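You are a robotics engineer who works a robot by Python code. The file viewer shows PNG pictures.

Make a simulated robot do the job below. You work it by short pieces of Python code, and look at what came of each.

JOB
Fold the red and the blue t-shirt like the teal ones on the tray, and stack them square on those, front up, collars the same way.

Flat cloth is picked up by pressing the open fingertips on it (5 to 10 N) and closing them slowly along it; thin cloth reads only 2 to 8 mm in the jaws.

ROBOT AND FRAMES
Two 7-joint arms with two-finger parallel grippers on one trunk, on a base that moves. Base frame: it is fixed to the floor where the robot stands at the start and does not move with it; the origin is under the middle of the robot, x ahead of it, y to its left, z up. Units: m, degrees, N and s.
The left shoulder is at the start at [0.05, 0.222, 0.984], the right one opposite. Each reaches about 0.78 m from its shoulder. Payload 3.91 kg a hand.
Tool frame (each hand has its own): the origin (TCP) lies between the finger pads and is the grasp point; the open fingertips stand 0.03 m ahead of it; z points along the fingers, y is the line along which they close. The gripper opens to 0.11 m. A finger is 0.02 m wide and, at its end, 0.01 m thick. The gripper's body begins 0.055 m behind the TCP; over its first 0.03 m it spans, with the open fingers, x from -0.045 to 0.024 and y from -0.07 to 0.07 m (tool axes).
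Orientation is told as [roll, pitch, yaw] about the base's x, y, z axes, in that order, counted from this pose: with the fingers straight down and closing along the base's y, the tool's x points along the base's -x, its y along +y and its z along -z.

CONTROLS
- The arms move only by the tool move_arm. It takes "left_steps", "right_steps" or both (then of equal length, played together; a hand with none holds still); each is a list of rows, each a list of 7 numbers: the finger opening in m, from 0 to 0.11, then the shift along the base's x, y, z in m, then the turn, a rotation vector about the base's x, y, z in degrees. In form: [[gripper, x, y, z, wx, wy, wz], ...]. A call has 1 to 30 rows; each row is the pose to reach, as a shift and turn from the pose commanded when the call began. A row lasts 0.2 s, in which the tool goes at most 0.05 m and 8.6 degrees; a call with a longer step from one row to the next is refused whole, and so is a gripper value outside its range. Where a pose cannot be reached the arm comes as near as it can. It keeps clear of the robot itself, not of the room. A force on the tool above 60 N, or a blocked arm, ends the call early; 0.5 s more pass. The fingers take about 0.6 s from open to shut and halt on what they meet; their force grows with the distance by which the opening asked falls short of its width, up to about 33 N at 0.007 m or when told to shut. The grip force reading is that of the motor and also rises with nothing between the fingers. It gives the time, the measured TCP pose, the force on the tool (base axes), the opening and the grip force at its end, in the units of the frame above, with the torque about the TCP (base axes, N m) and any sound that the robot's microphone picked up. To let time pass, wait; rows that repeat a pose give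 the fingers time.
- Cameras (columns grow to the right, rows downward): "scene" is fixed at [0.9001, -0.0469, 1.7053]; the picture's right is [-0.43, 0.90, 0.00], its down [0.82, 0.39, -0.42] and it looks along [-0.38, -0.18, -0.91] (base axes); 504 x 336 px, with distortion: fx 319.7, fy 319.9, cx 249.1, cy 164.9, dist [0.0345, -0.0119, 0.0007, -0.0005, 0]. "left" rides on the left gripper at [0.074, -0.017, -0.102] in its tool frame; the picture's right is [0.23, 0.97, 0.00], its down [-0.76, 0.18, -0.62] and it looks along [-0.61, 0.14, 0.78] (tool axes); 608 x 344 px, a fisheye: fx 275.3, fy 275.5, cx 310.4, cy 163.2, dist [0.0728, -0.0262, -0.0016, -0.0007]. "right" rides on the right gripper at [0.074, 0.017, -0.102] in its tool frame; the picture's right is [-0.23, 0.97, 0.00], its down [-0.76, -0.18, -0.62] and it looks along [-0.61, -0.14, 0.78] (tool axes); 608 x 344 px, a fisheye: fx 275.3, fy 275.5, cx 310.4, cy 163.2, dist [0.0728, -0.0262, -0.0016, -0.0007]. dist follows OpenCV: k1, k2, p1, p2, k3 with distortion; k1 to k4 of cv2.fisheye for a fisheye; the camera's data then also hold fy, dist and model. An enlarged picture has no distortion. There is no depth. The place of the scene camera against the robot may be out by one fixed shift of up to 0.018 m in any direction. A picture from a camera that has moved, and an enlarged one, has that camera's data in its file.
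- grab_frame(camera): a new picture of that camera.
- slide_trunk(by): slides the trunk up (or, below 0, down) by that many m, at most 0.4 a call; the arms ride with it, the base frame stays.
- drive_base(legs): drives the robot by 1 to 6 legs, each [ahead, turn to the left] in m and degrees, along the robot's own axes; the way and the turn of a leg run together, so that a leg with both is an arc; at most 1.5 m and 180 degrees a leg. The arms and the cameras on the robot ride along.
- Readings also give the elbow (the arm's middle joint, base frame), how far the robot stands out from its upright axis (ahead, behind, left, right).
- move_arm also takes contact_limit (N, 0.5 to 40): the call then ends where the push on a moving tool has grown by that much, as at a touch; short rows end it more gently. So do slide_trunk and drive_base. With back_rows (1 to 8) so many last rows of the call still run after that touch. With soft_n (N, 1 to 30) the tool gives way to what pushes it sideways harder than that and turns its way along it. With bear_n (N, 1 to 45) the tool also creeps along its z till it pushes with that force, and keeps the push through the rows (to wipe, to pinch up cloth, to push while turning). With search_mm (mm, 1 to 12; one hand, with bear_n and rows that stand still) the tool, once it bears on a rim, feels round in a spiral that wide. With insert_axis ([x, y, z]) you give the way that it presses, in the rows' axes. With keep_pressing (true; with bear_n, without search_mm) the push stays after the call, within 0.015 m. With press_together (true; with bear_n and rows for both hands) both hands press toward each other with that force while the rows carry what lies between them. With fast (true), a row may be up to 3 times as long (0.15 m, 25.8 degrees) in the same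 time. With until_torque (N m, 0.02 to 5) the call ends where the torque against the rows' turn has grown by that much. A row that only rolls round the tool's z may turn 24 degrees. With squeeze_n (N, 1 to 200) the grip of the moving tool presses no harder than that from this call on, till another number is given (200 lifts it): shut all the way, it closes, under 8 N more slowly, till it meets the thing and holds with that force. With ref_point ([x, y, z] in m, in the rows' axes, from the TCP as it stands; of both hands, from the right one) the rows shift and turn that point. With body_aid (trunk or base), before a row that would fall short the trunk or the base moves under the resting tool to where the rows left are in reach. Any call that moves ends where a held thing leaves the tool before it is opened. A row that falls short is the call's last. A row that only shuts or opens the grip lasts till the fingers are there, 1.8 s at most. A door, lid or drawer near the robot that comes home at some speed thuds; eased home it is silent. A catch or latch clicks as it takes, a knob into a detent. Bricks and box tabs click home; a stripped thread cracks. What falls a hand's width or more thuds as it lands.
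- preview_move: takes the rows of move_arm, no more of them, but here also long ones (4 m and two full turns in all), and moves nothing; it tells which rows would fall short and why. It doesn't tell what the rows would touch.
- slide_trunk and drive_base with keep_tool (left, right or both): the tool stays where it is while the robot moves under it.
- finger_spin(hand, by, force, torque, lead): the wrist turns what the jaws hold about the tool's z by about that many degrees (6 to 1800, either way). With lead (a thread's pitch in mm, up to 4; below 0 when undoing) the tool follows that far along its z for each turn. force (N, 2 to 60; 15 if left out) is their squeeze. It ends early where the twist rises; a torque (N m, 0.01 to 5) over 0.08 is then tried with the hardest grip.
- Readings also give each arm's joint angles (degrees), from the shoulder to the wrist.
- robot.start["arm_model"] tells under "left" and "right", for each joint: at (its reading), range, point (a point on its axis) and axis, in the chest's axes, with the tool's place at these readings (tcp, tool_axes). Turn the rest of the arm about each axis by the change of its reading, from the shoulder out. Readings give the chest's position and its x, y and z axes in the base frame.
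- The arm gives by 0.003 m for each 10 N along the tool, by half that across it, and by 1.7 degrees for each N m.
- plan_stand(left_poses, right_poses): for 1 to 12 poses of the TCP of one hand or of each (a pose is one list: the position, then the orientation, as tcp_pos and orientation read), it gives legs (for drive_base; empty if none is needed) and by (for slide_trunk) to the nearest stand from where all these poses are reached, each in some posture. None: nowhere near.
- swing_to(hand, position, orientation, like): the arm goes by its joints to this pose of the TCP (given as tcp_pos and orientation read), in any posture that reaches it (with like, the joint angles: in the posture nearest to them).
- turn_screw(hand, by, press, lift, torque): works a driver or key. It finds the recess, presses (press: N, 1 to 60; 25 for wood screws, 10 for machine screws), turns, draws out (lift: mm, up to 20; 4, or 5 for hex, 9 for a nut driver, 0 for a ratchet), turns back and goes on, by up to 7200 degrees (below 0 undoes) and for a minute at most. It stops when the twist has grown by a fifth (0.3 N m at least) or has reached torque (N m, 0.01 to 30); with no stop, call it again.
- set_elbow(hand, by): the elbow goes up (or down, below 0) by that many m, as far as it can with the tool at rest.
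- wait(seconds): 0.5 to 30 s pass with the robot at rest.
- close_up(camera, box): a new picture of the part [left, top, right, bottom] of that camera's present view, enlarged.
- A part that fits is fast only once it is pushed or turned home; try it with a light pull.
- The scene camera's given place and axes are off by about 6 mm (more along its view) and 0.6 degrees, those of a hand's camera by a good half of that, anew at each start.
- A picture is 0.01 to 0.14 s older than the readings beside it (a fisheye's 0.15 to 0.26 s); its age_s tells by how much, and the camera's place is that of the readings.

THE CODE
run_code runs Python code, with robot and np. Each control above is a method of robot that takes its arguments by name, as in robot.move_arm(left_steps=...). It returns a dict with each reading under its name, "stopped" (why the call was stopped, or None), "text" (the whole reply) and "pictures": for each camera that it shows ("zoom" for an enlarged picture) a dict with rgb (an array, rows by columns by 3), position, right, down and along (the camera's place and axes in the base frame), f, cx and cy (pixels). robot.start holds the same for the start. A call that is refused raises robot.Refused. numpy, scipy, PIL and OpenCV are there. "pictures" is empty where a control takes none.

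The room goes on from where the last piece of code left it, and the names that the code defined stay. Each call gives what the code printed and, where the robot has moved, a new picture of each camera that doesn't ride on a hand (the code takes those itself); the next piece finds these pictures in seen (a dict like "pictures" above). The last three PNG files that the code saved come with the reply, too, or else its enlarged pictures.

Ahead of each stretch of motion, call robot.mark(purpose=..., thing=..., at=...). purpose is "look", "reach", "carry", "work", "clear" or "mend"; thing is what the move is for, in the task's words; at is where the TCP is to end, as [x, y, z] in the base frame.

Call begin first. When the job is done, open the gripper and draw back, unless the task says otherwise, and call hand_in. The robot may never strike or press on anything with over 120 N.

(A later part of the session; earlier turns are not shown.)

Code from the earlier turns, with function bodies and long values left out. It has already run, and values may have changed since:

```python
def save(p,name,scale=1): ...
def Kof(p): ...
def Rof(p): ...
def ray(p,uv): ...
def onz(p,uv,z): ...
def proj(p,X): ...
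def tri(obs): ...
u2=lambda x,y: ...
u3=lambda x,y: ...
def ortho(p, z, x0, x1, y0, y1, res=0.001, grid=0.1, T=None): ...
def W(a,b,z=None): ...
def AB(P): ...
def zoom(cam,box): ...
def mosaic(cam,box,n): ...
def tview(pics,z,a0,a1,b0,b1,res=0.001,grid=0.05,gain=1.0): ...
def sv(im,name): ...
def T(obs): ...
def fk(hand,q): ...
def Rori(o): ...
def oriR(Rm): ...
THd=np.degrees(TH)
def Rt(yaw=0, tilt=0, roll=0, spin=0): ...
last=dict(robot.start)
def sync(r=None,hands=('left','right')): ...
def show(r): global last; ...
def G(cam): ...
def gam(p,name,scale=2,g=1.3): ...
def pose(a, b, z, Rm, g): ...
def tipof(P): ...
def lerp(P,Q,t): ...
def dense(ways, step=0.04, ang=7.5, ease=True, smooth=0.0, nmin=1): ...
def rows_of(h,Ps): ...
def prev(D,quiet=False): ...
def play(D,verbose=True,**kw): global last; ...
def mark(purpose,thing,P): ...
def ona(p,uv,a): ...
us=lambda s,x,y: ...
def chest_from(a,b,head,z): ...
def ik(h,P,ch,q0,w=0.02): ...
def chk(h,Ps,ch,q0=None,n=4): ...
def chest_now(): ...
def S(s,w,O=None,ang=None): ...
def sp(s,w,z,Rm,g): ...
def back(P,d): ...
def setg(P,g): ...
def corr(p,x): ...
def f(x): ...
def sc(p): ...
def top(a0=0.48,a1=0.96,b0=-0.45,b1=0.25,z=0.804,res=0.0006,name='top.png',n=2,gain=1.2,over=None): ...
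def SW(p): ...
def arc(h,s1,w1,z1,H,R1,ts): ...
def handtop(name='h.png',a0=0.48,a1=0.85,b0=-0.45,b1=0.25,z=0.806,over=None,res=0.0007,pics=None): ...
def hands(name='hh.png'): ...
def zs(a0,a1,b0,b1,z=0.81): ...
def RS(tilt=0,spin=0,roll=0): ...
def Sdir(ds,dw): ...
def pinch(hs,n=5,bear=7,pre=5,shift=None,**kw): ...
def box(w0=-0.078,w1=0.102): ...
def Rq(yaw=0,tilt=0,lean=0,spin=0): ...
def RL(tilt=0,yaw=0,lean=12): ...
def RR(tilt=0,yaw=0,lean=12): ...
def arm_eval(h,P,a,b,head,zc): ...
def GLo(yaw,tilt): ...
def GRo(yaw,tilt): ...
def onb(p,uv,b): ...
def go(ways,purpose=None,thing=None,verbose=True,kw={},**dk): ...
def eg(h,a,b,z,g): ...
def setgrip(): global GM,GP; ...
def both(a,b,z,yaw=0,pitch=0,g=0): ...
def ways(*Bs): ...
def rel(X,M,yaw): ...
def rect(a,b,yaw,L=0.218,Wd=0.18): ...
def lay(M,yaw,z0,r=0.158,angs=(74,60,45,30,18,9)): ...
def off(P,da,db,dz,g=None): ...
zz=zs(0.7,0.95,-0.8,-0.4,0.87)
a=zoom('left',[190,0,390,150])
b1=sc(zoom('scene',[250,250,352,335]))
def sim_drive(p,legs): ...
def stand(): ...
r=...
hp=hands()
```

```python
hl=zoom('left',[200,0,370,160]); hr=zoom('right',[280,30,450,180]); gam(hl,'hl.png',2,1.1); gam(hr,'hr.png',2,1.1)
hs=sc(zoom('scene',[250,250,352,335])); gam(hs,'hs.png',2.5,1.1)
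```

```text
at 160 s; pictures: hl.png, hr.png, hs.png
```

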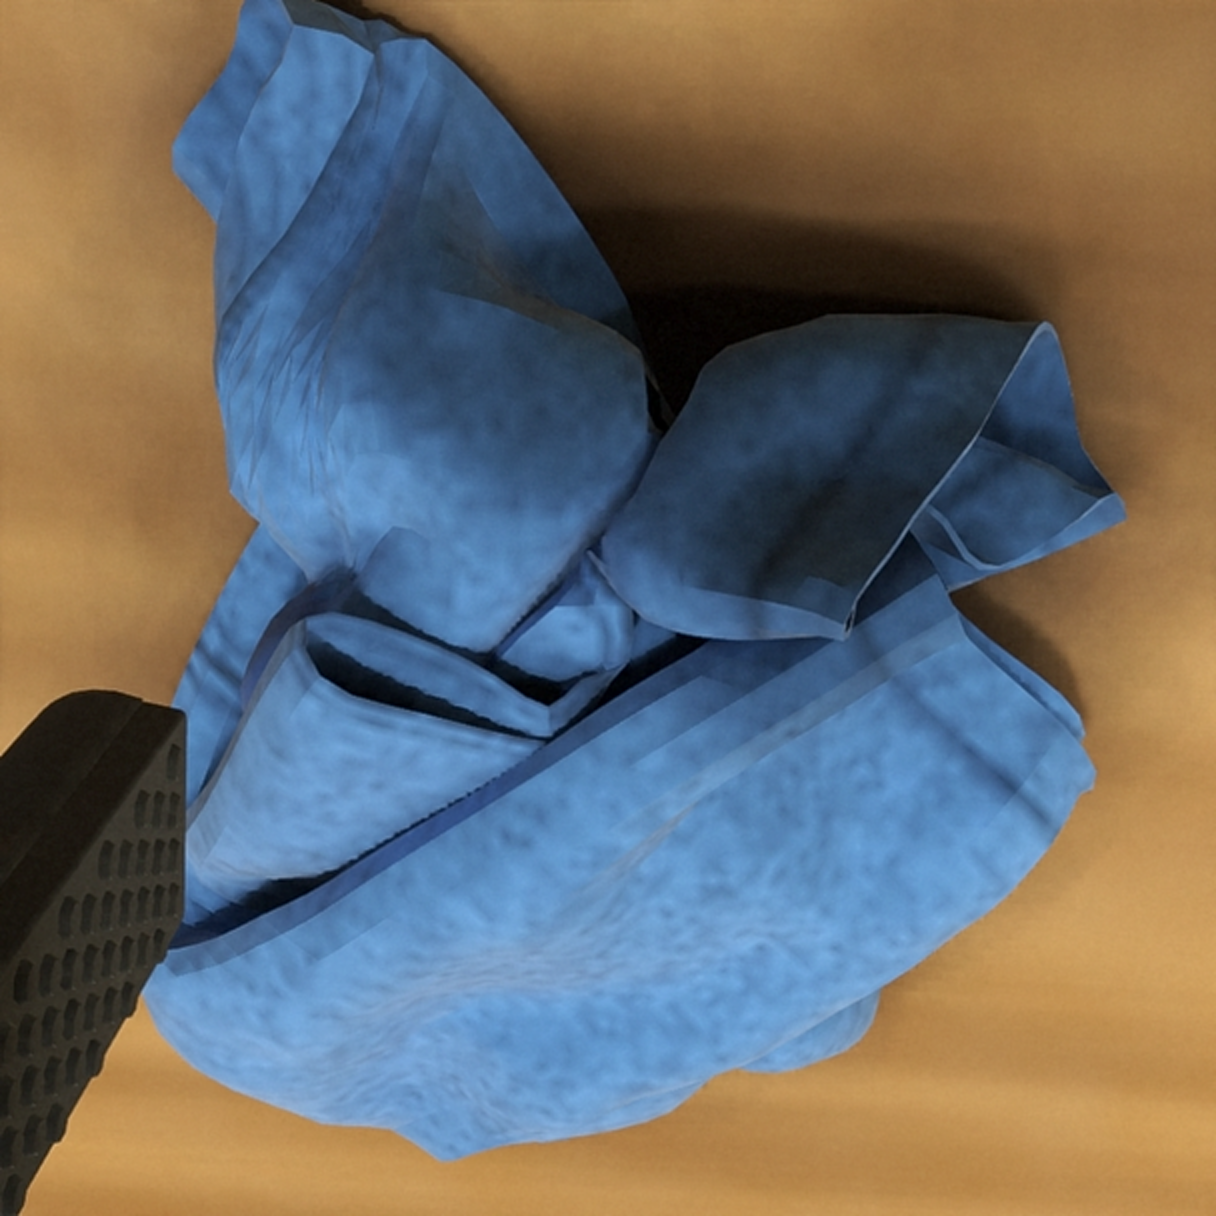

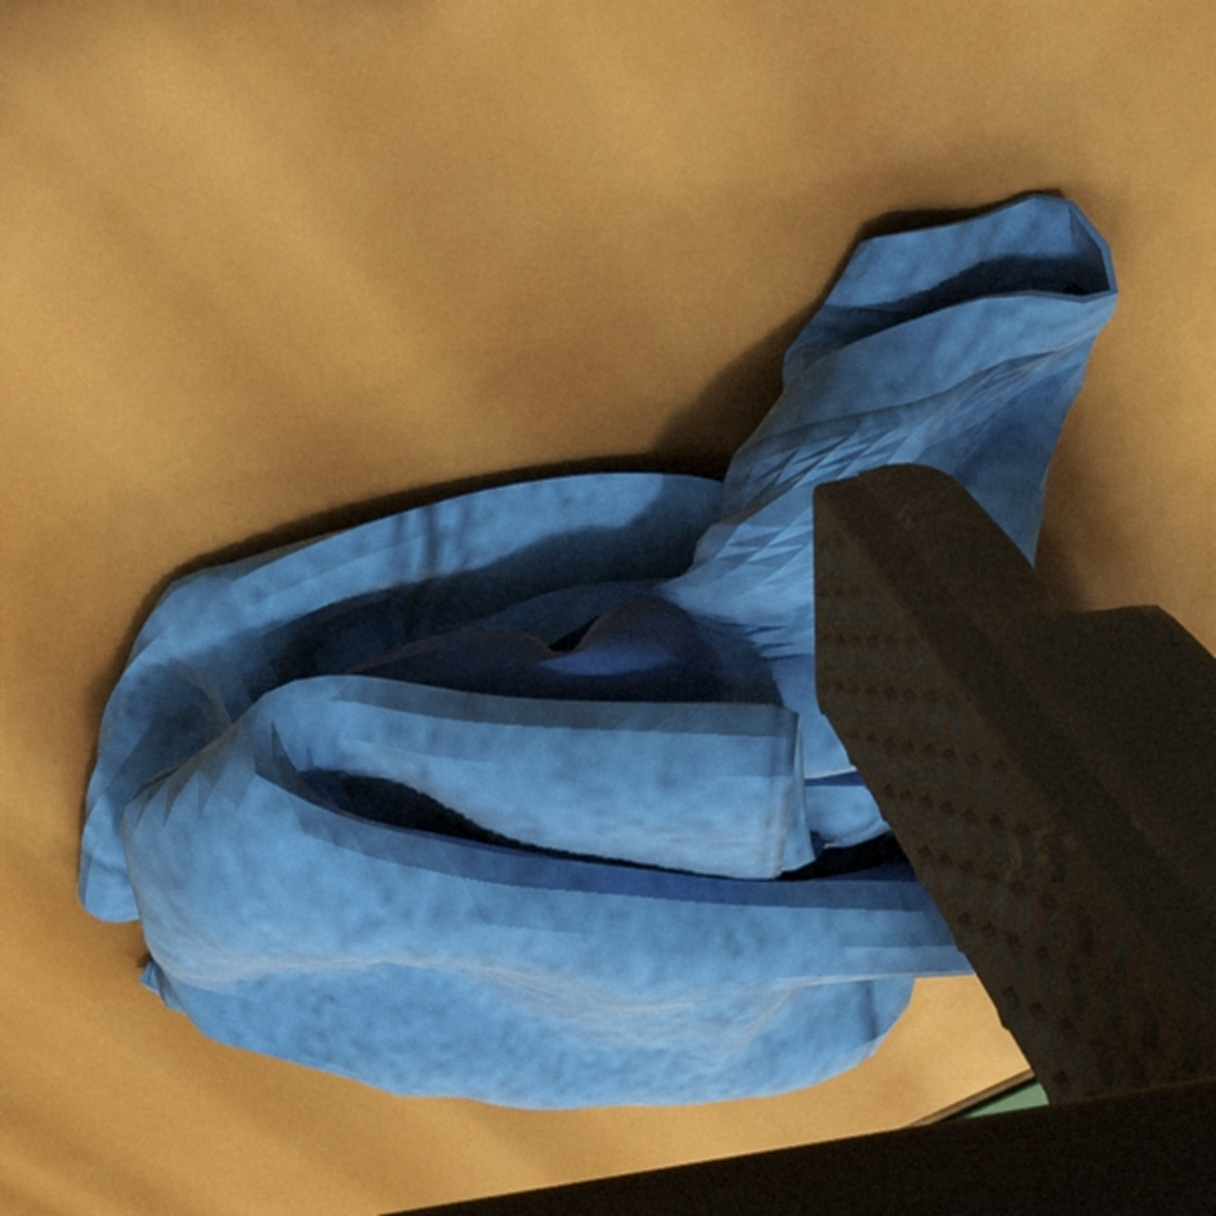

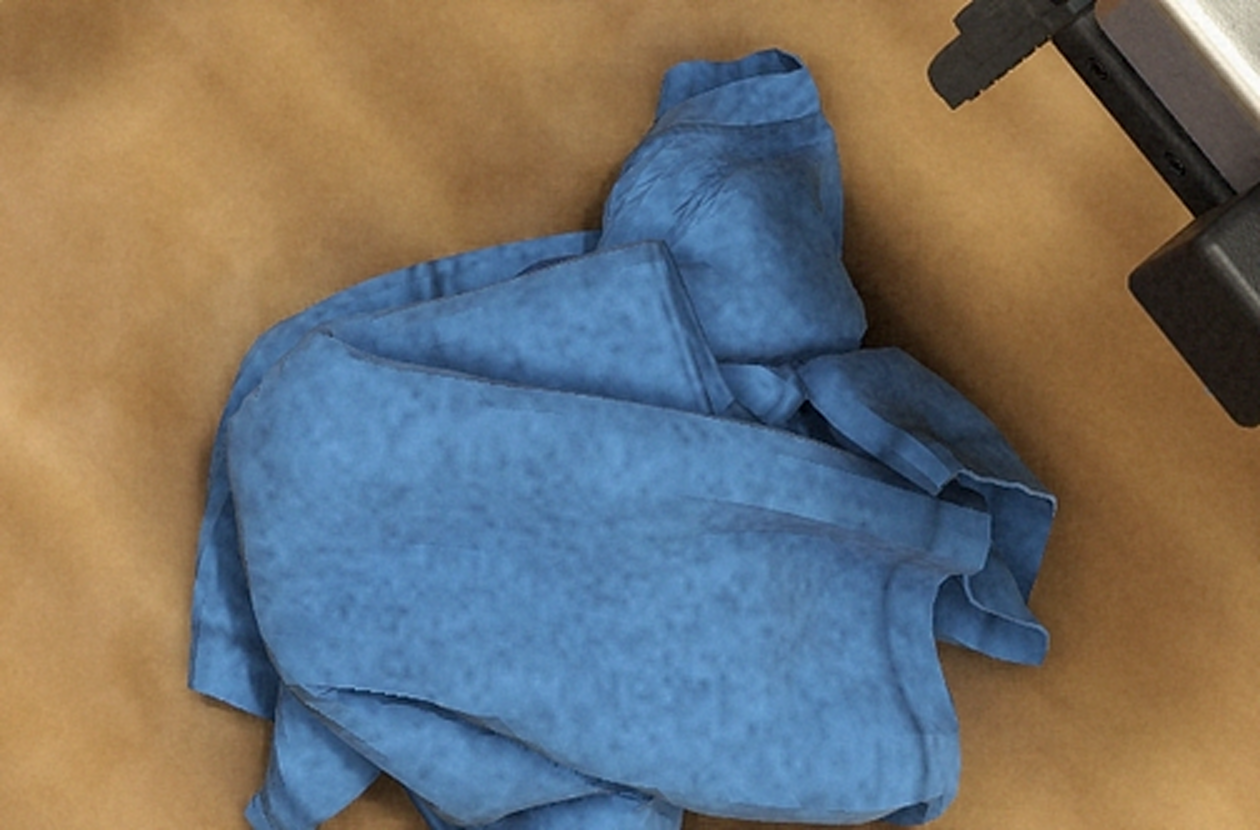

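```python
def TT(*o): return T([(p,us(s,*u)) for p,s,u in o])
print('C1',TT((hl,2,(848,635)),(hs,2.5,(943,492))))
print('seam far',TT((hl,2,(603,560)),(hs,2.5,(803,365))))
print('hem bend1',TT((hl,2,(1045,322)),(hs,2.5,(1055,500))))
print('hem bend2',TT((hl,2,(1125,515)),(hs,2.5,(1043,663))))
print('panel near corner',TT((hl,2,(960,615)),(hs,2.5,(990,560))))
print('C2',TT((hl,2,(1095,775)),(hs,2.5,(958,790))),TT((hl,2,(1085,735)),(hs,2.5,(925,823))))
print('oval L',TT((hl,2,(305,625)),(hs,2.5,(665,243)),(hr,2,(797,712))))
print('collar?',TT((hl,2,(290,22)),(hs,2.5,(803,68)),(hr,2,(1115,292))))
print('panel right',TT((hl,2,(160,965)),(hs,2.5,(330,335)),(hr,2,(262,775))))
c1=zoom('left',[300,20,370,110]); gam(c1,'c1.png',2,1.3)
c2=sc(zoom('scene',[305,285,360,335])); gam(c2,'c2.png',2.5,1.2)
```

```text
C1 (array([0.715, 0.369, 0.866]), [0.0008, 0.0008])
seam far (array([0.714, 0.329, 0.848]), [0.0003, 0.0003])
hem bend1 (array([0.687, 0.4  , 0.812]), [0.0003, 0.0003])
hem bend2 (array([0.719, 0.42 , 0.81 ]), [0.0015, 0.0015])
panel near corner (array([0.717, 0.388, 0.854]), [0.0015, 0.0015])
C2 (array([0.76, 0.42, 0.83]), [0.001, 0.001]) (array([0.768, 0.423, 0.802]), [0.002, 0.002])
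oval L (array([0.721, 0.283, 0.856]), [0.0023, 0.0031, 0.0024])
collar? (array([0.651, 0.282, 0.811]), [0.0014, 0.0023, 0.0014])
panel right (array([0.798, 0.238, 0.847]), [0.0043, 0.0039, 0.0036])
at 160 s; pictures: c1.png, c2.png
```

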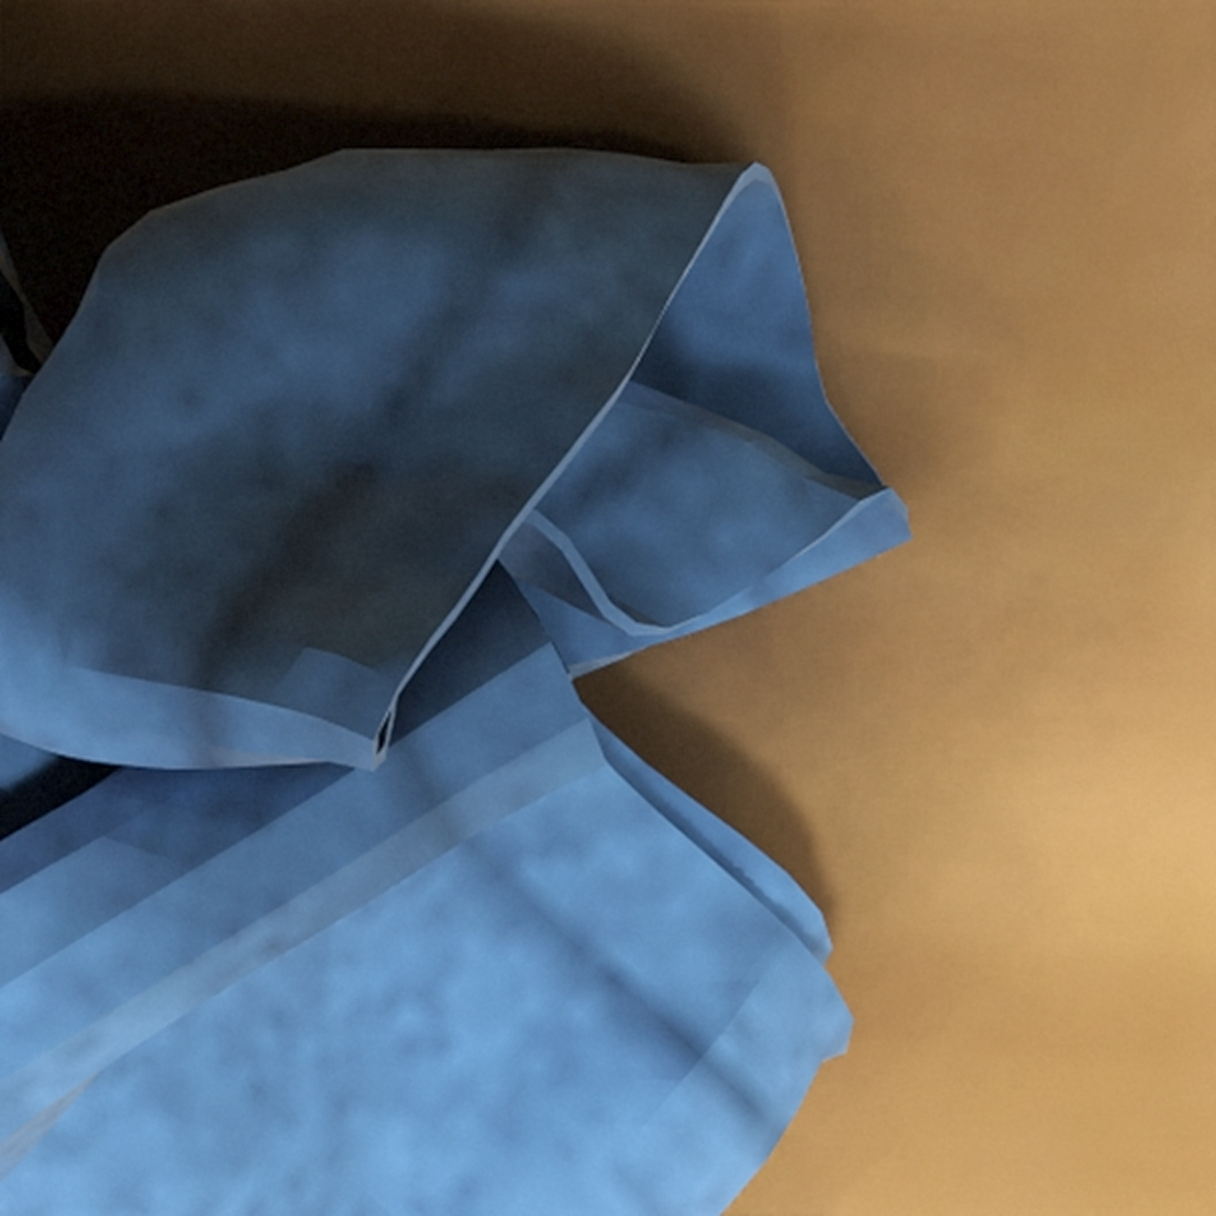

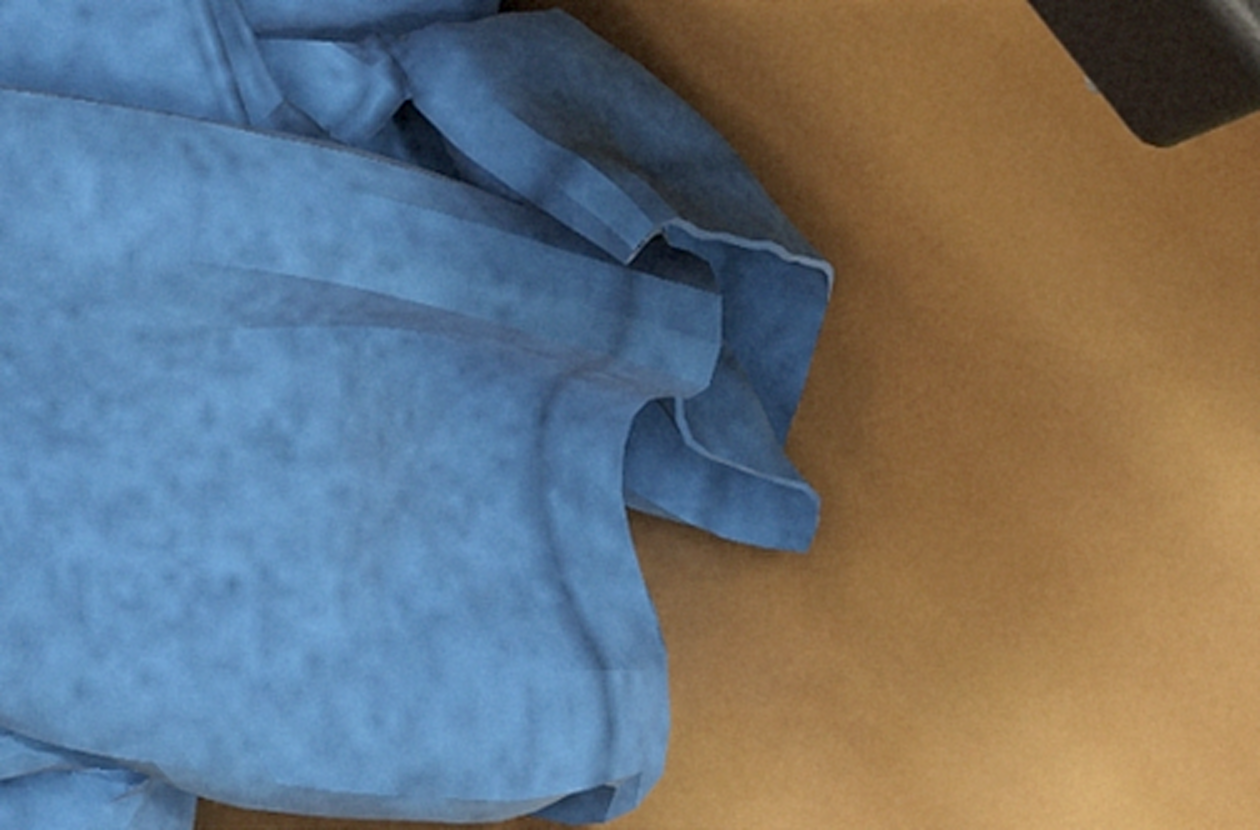

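```python
GC=pose(0.706,0.366,0.853,Rq(0,0,28,90),0.036)
LP=pose(0.62,0.50,1.05,Rq(-35,70,0,-90),0.05)
Wy={'left':[pose(0.65,0.48,1.03,Rq(-15,35,0,-45),0.08),LP,LP],'right':[pose(0.725,0.20,0.96,Rq(0,0,14,75),0.07),back(GC,0.07),back(GC,0.03)]}
r=go(Wy,'reach','blue t-shirt, hem corner',smooth=0.6)
hp=hands(); c3=zoom('right',[230,30,400,190]); gam(c3,'c1.png',1.8,1.3)
```

```text
t 164.7 stopped None base [0.2591, 0.0281, -12.6] chest z 0.9815 out [0.55, 0.29, 0.57, 0.29]
  left ab [0.5973 0.5167 1.0606] tip [0.6204 0.5005 1.0504] z [ 0.77 -0.54 -0.34] F [-0.9, 0.7, -1.9] w 0.0515 g 0.1 q [129.8, 96.9, -96.9, 109.9, 127.2, -57.8, -116.3] elb [0.21 0.64 0.97]
  right ab [0.706 0.338 0.906] tip [0.7061 0.352  0.8795] z [ 0.    0.47 -0.88] F [-3.0, -1.3, -1.5] w 0.0347 g 0.1 q [104.7, -6.7, -94.9, 55.5, 116.1, -66.7, -23.1] elb [ 0.58 -0.01  1.05]
["left joints allow a turn about the tool's z of: [50.0, -290.0]", "right joints allow a turn about the tool's z of: [210.0, -150.0]", 'stops so far: 1']
at 165 s; pictures: scene, hh.png, c1.png
```

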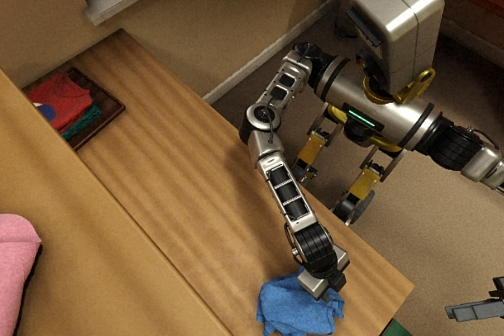

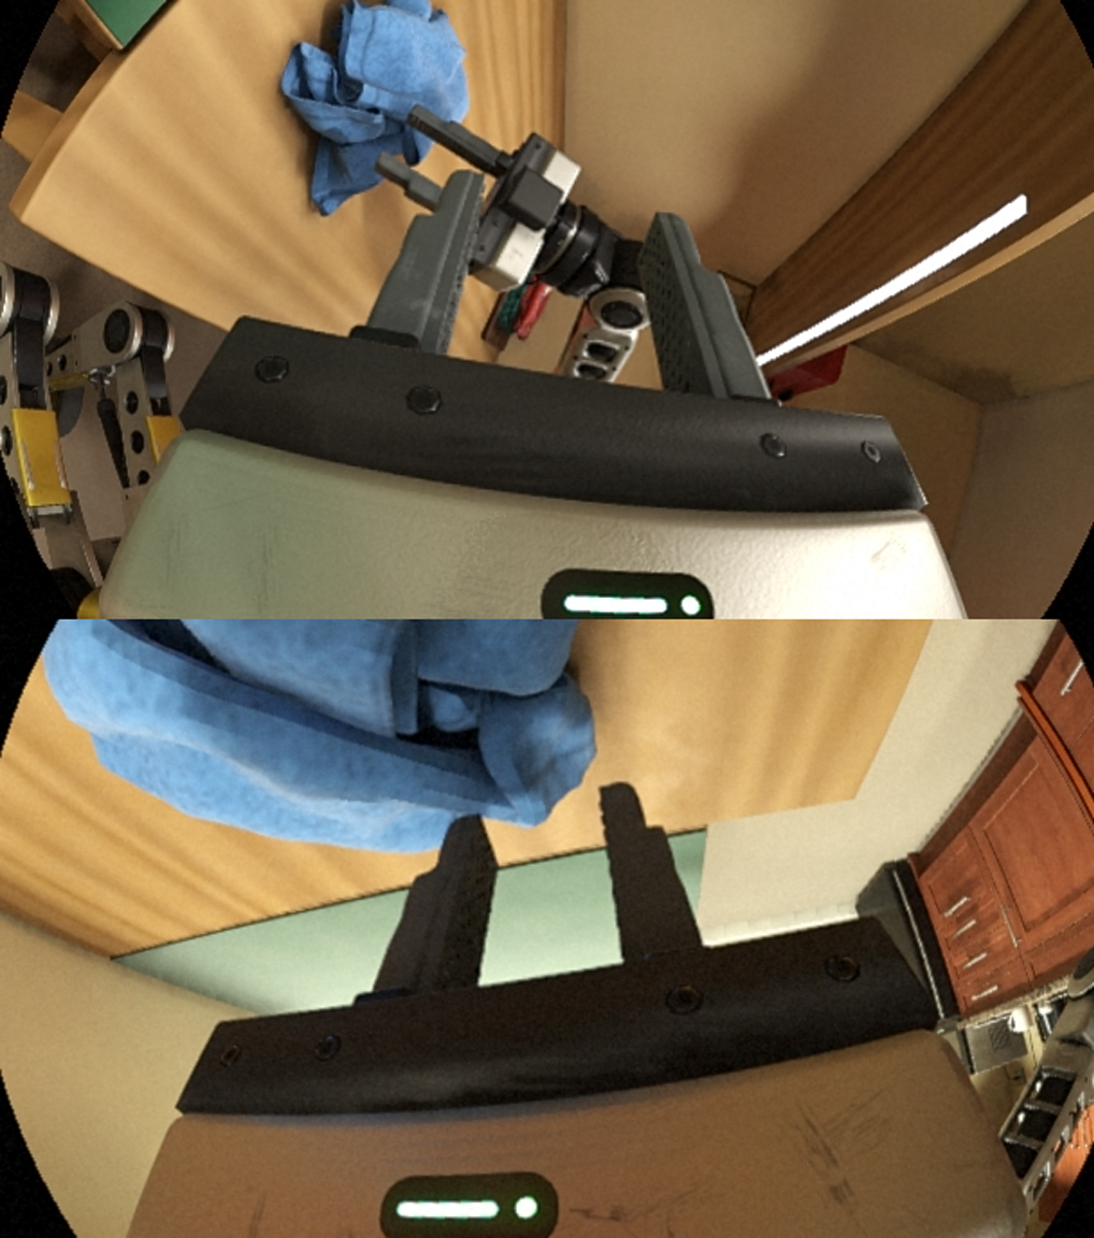

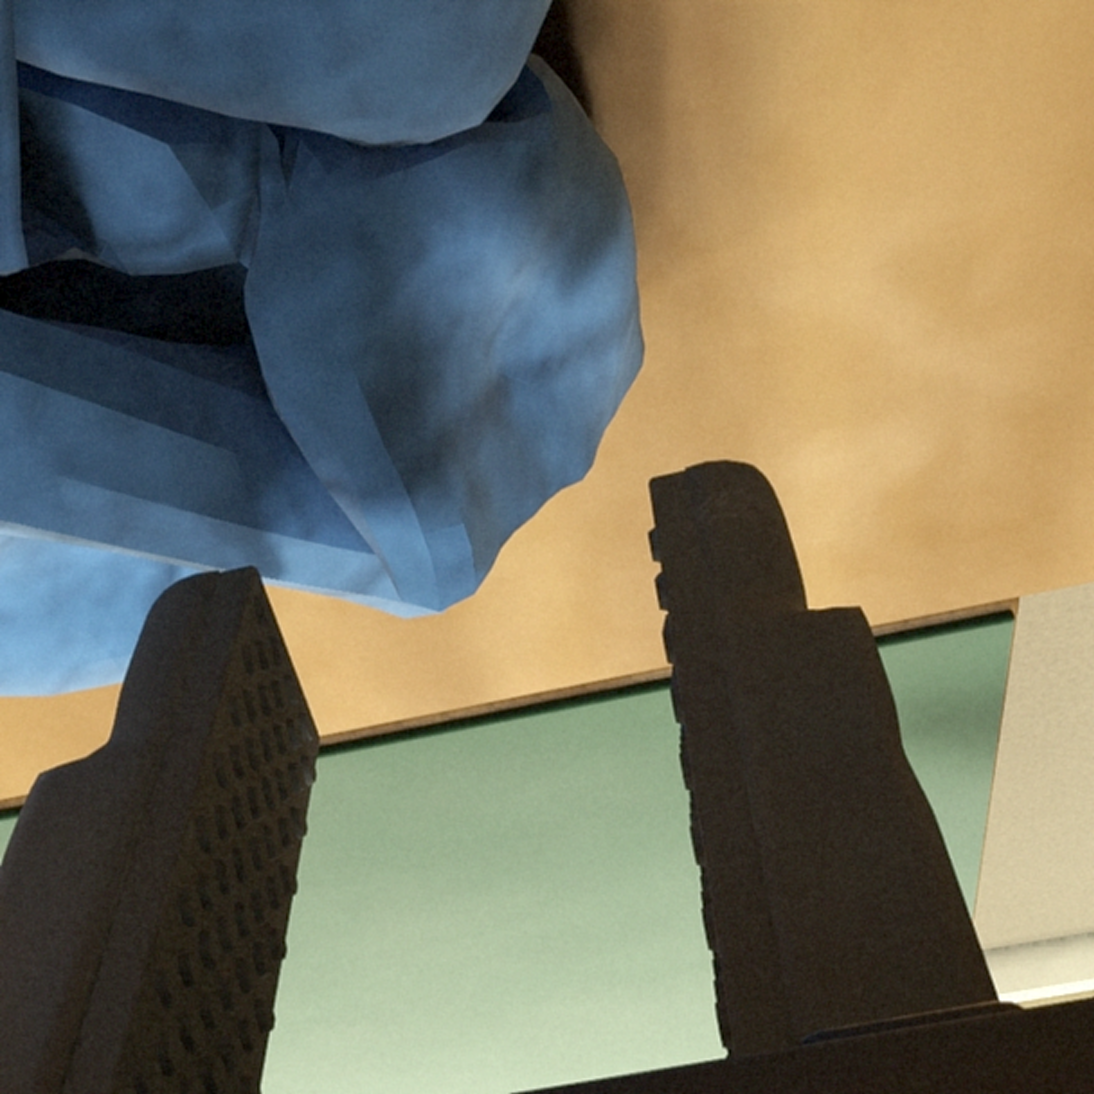

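```python
print('C1',TT((hl,2,(848,635)),(hs,2.5,(943,492)),(c3,1.8,(425,612))))
c4=zoom('left',[150,0,270,125]); gam(c4,'c2.png',2,1.2)
```

```text
C1 (array([0.717, 0.369, 0.861]), [0.001, 0.0024, 0.0017])
at 165 s; pictures: c2.png
```

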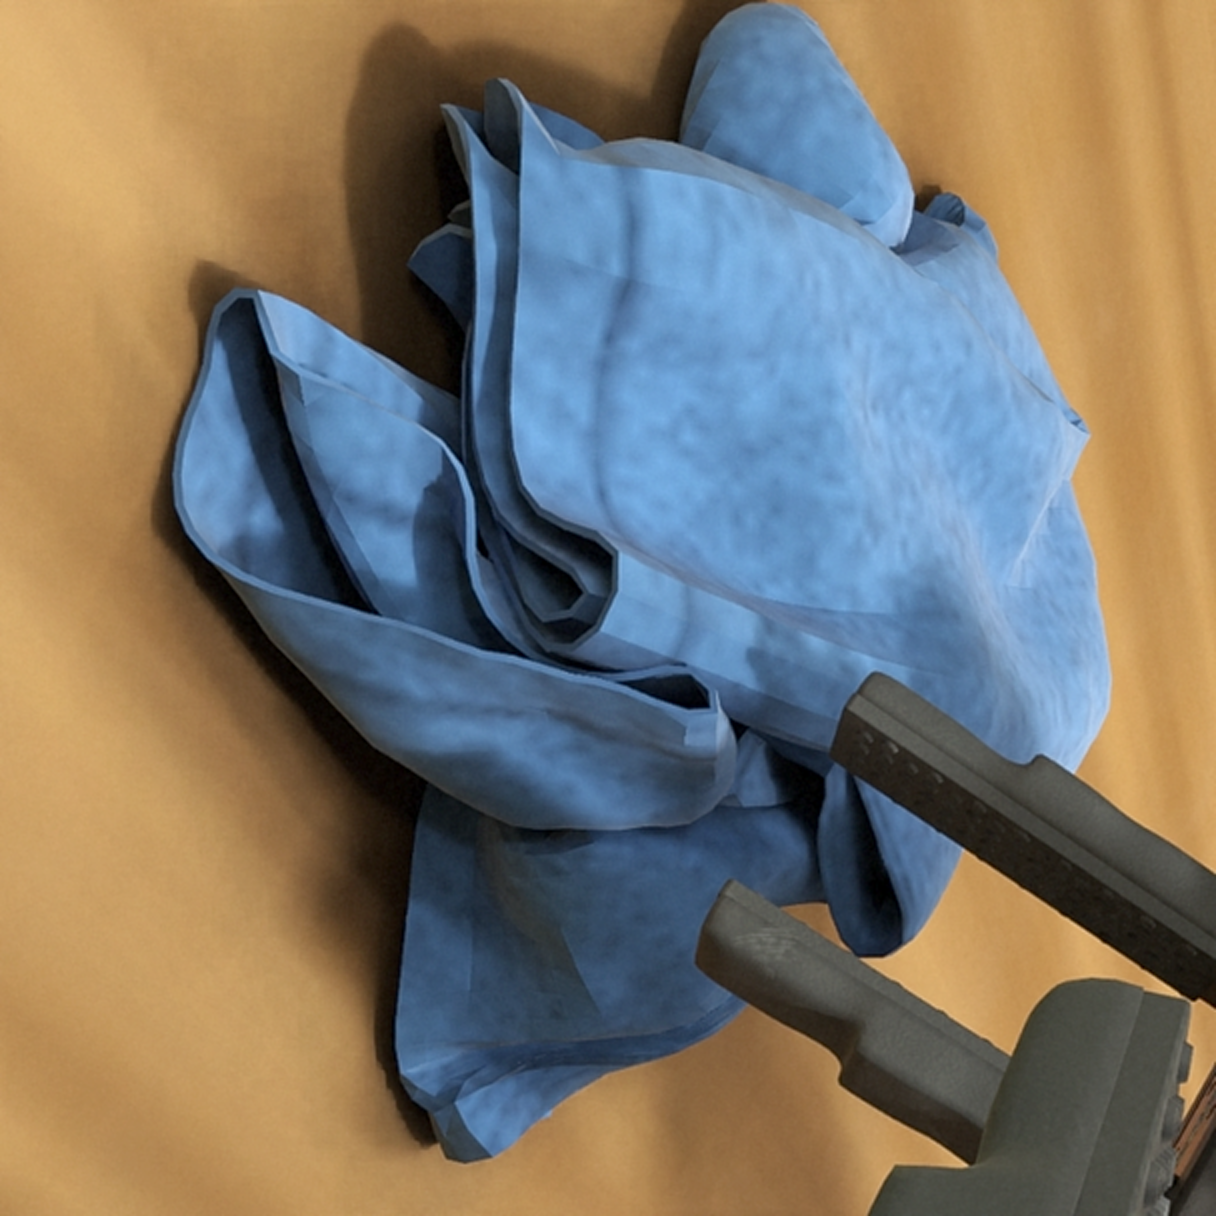

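```python
GC=pose(0.707,0.368,0.849,Rq(0,0,28,90),0.036)
D=dense({'right':[GC]},step=0.018)
for g,da in ((0.024,-0.001),(0.012,-0.002),(0,-0.002),(0,-0.002)): D['right'].append(off(GC,da,0,0,g))
prev(D); r=play(D)
c4=zoom('left',[150,0,270,125]); gam(c4,'c2.png',1.6,1.2)
```

```text
7 rows: every row is in reach
t 171.8 stopped None base [0.2591, 0.0281, -12.6] chest z 0.9815 out [0.55, 0.29, 0.57, 0.29]
  left ab [0.5973 0.5166 1.0606] tip [0.6205 0.5005 1.0504] z [ 0.77 -0.54 -0.34] F [-0.9, 0.7, -2.1] w 0.0515 g 0.0 q [129.8, 96.9, -96.9, 109.9, 127.1, -57.8, -116.2] elb [0.21 0.64 0.97]
  right ab [0.7057 0.3544 0.8751] tip [0.7058 0.3685 0.8486] z [ 0.01  0.47 -0.88] F [-2.9, -2.5, 0.2] w 0.0027 g 4.0 q [101.1, -9.8, -95.8, 52.5, 113.9, -64.5, -23.7] elb [0.58 0.   1.03]
["right joints allow a turn about the tool's z of: [210.0, -150.0]", 'stops so far: 1']
at 172 s; pictures: scene, c2.png
```

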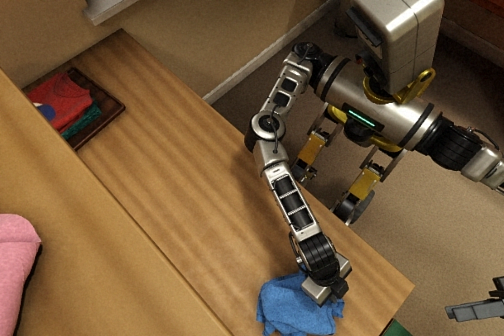

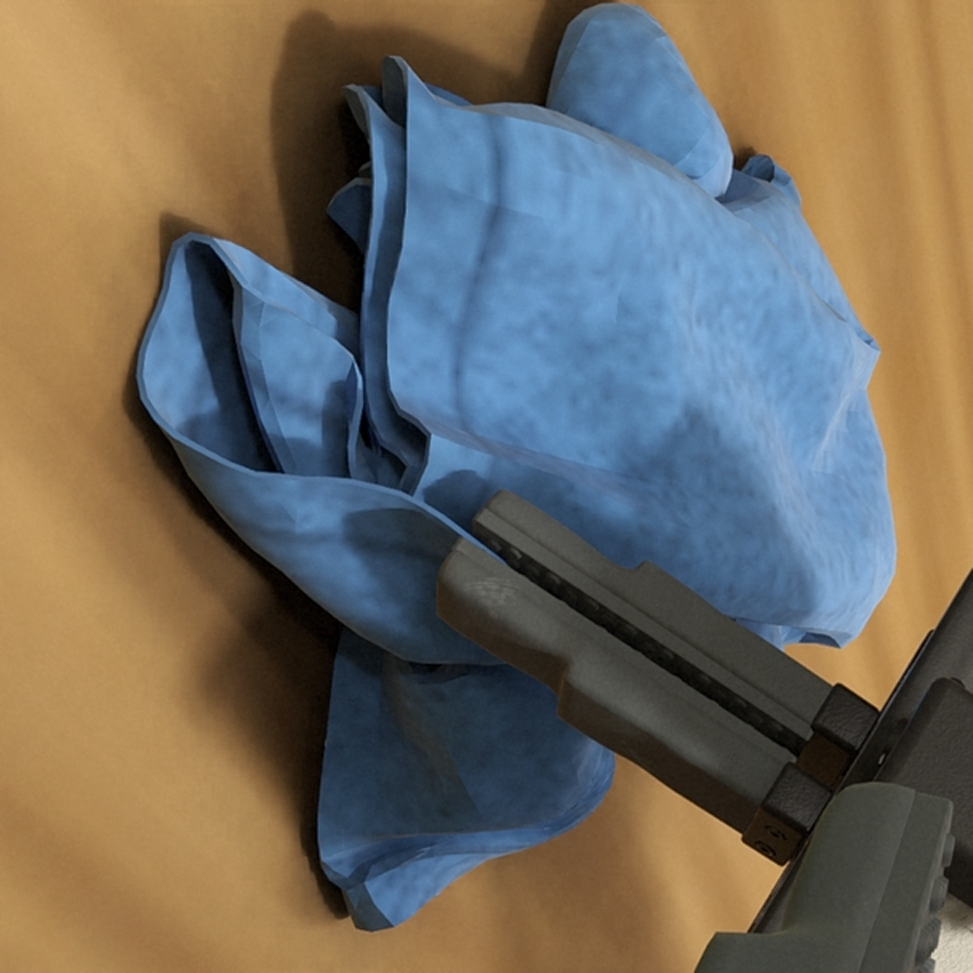

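```python
r=go({'right':[pose(0.705,0.355,0.98,Rq(0,0,35,90),0),pose(0.69,0.28,1.18,Rq(0,0,55,90),0),pose(0.665,0.20,1.37,Rq(0,0,80,90),0)]},'work','blue t-shirt, lift by a hem corner to open it',step=0.04,smooth=1)
r=robot.wait(seconds=1.0); print(r['right_width'],r['right_gripper_force'])
hp=hands(); gam(G('scene'),'s.png',2.5,1.1)
```

```text
t 175.3 stopped None base [0.2591, 0.0281, -12.6] chest z 0.9817 out [0.49, 0.29, 0.57, 0.34]
  left ab [0.5973 0.5167 1.0605] tip [0.6204 0.5005 1.0503] z [ 0.77 -0.54 -0.34] F [-1.3, 0.0, -0.6] w 0.0515 g 0.2 q [129.8, 96.9, -96.9, 109.9, 127.1, -57.8, -116.3] elb [0.21 0.64 0.97]
  right ab [0.6647 0.1702 1.3759] tip [0.6647 0.1998 1.3706] z [ 0.    0.98 -0.18] F [-3.5, -2.5, -1.9] w 0.0027 g 3.7 q [129.8, 13.4, -60.4, 40.6, 137.4, -73.7, -25.7] elb [ 0.53 -0.13  1.18]
["right joints allow a turn about the tool's z of: [200.0, -150.0]", 'stops so far: 1']
0.0027 3.9
at 178 s; pictures: scene, hh.png, s.png
```

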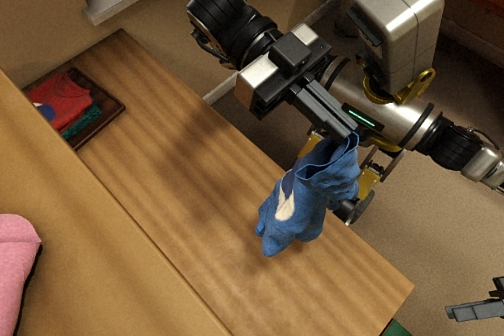

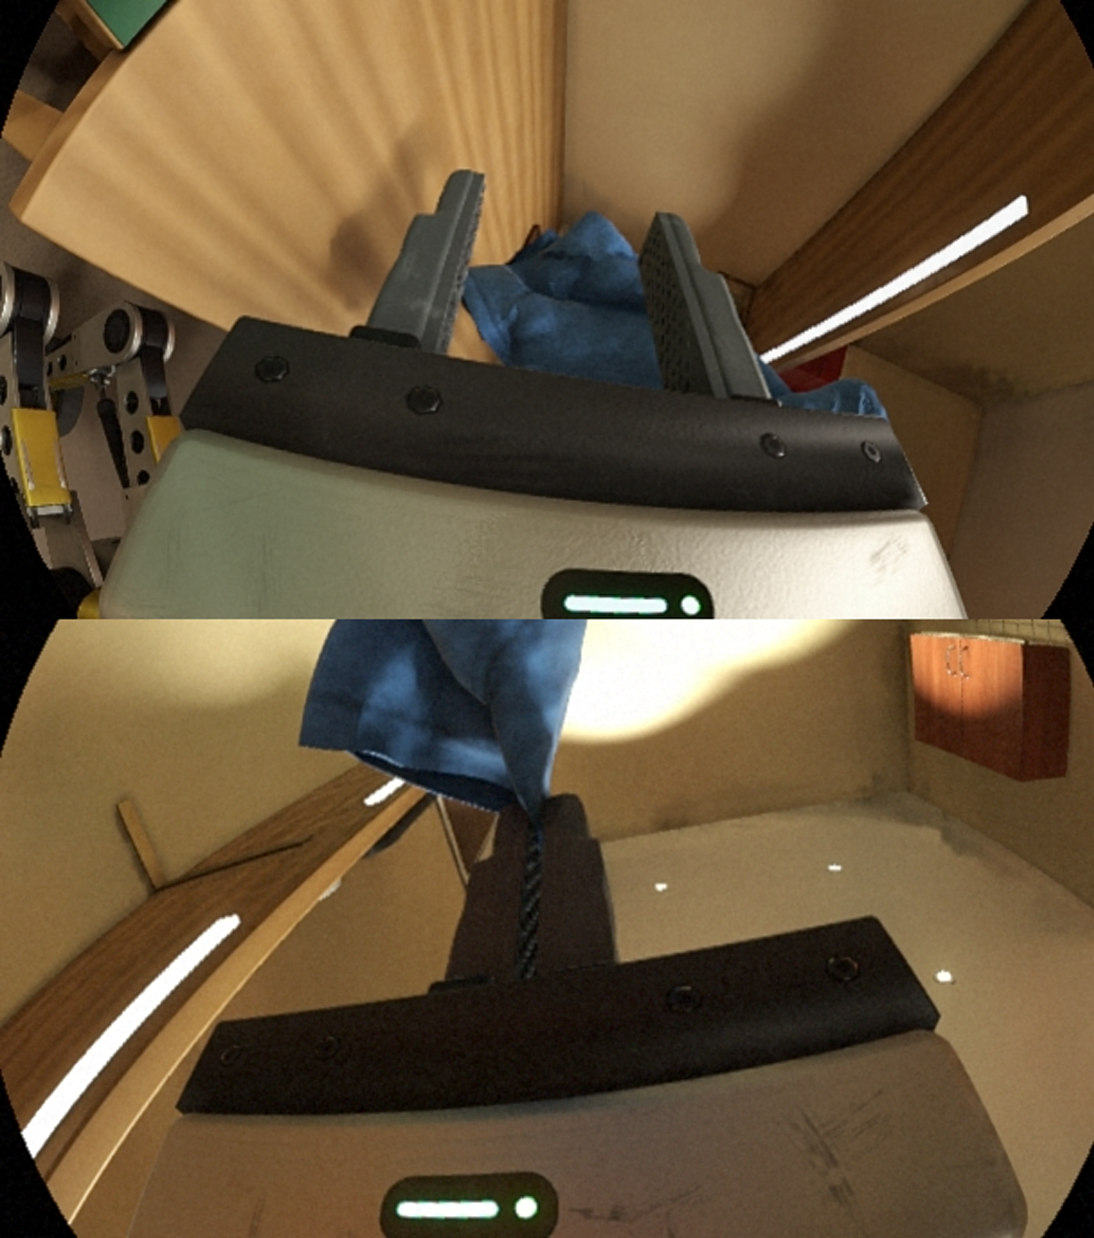

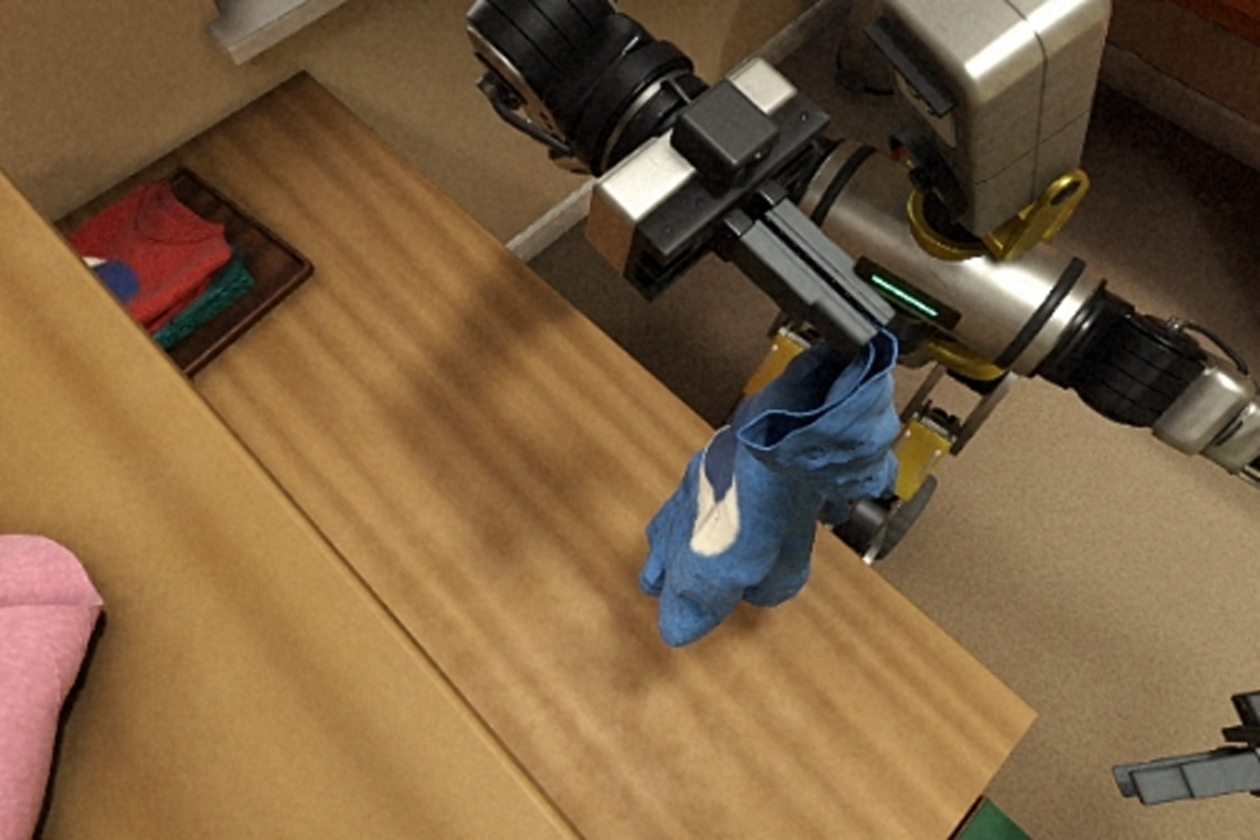

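```python
r=go({'left':[pose(0.64,0.43,1.10,Rq(-60,84,0,-90),0.11)]},'reach','blue t-shirt, other hem corner')
pl5=G('left'); im=np.rot90(np.asarray(pl5['rgb']),1); gam({'rgb':im},'l.png',2.2,1.5)
s5=sc(zoom('scene',[245,120,375,265])); gam(s5,'s.png',2.5,1.3)
```

```text
t 181.4 stopped None base [0.2591, 0.0281, -12.6] chest z 0.9817 out [0.49, 0.29, 0.57, 0.35]
  left ab [0.626  0.456  1.1029] tip [0.641  0.4302 1.0998] z [ 0.5  -0.86 -0.1 ] F [-0.8, -2.1, -0.9] w 0.1096 g 0.0 q [124.2, 83.4, -100.5, 97.4, 163.8, -57.9, -148.5] elb [0.27 0.64 1.01]
  right ab [0.6658 0.1703 1.3749] tip [0.6658 0.1999 1.3696] z [ 0.    0.98 -0.18] F [-4.0, -1.9, -2.0] w 0.0027 g 3.5 q [129.7, 13.4, -60.4, 40.7, 137.4, -73.6, -25.7] elb [ 0.53 -0.13  1.18]
["left joints allow a turn about the tool's z of: [20.0, -320.0]", 'stops so far: 1']
at 182 s; pictures: scene, l.png, s.png
```

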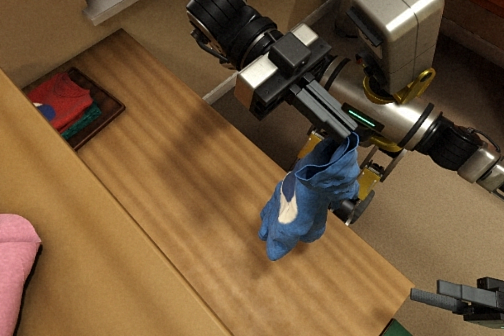

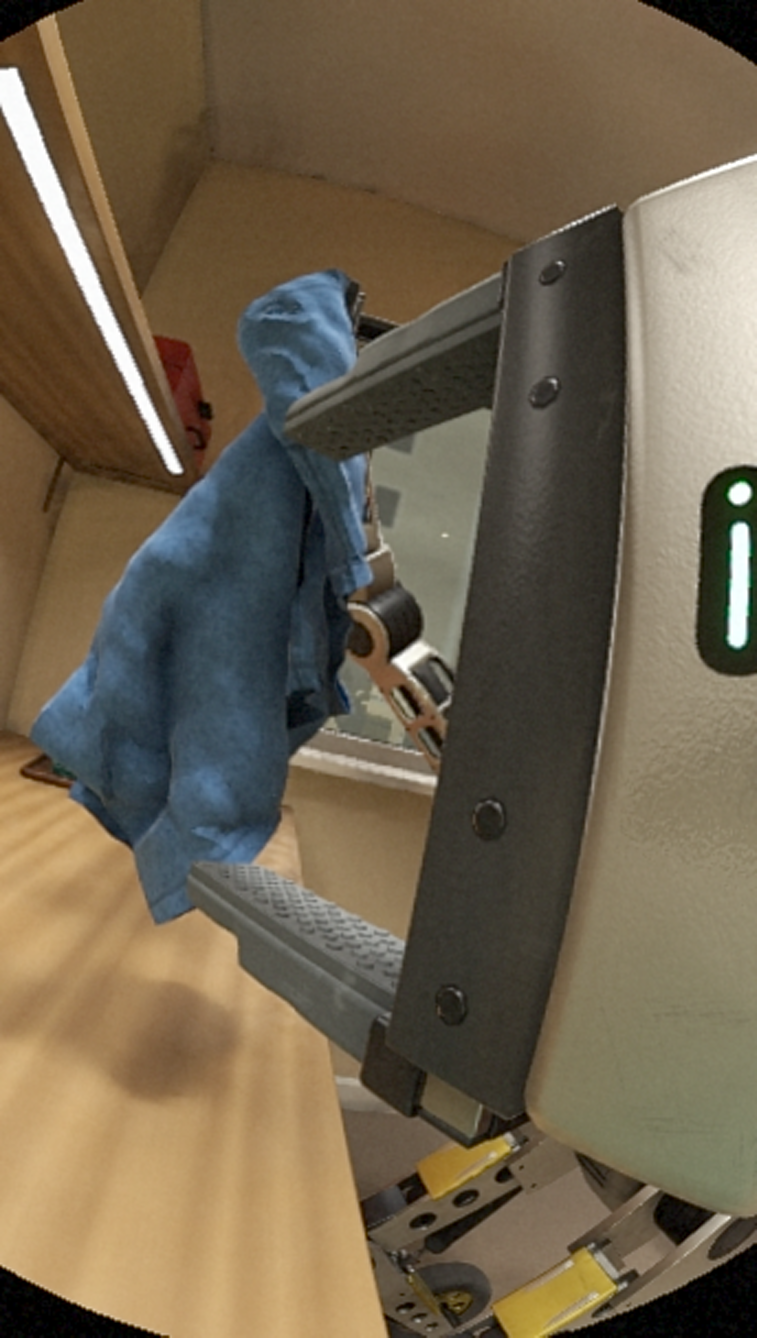

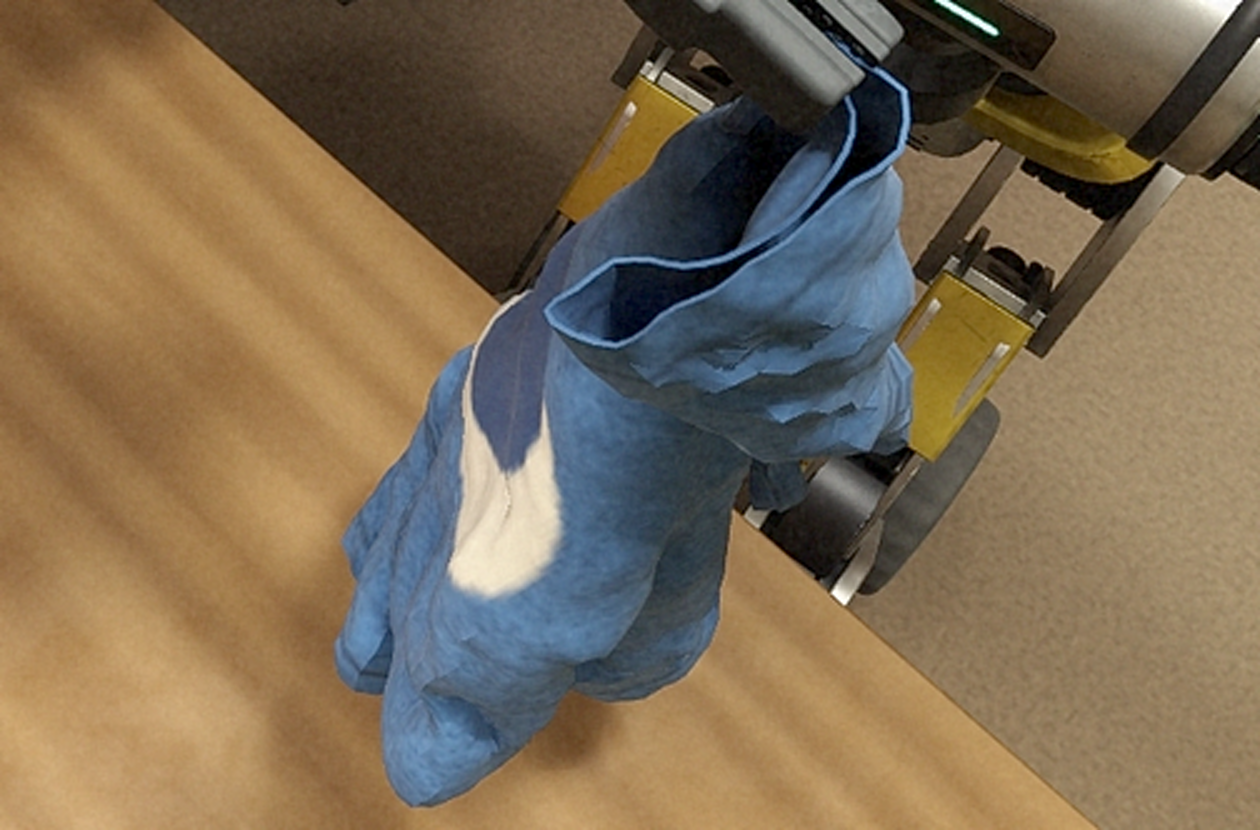

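```python
a=zoom('left',[270,90,500,200]); gam({'rgb':np.rot90(np.asarray(a['rgb']),1)},'l.png',2,1.5)
b=zoom('left',[160,0,380,190]); gam({'rgb':np.rot90(np.asarray(b['rgb']),1)},'l2.png',2,1.5)
c=zoom('right',[150,0,340,130]); gam(c,'r.png',1.5,1.5)
```

```text
at 182 s; pictures: l.png, l2.png, r.png
```

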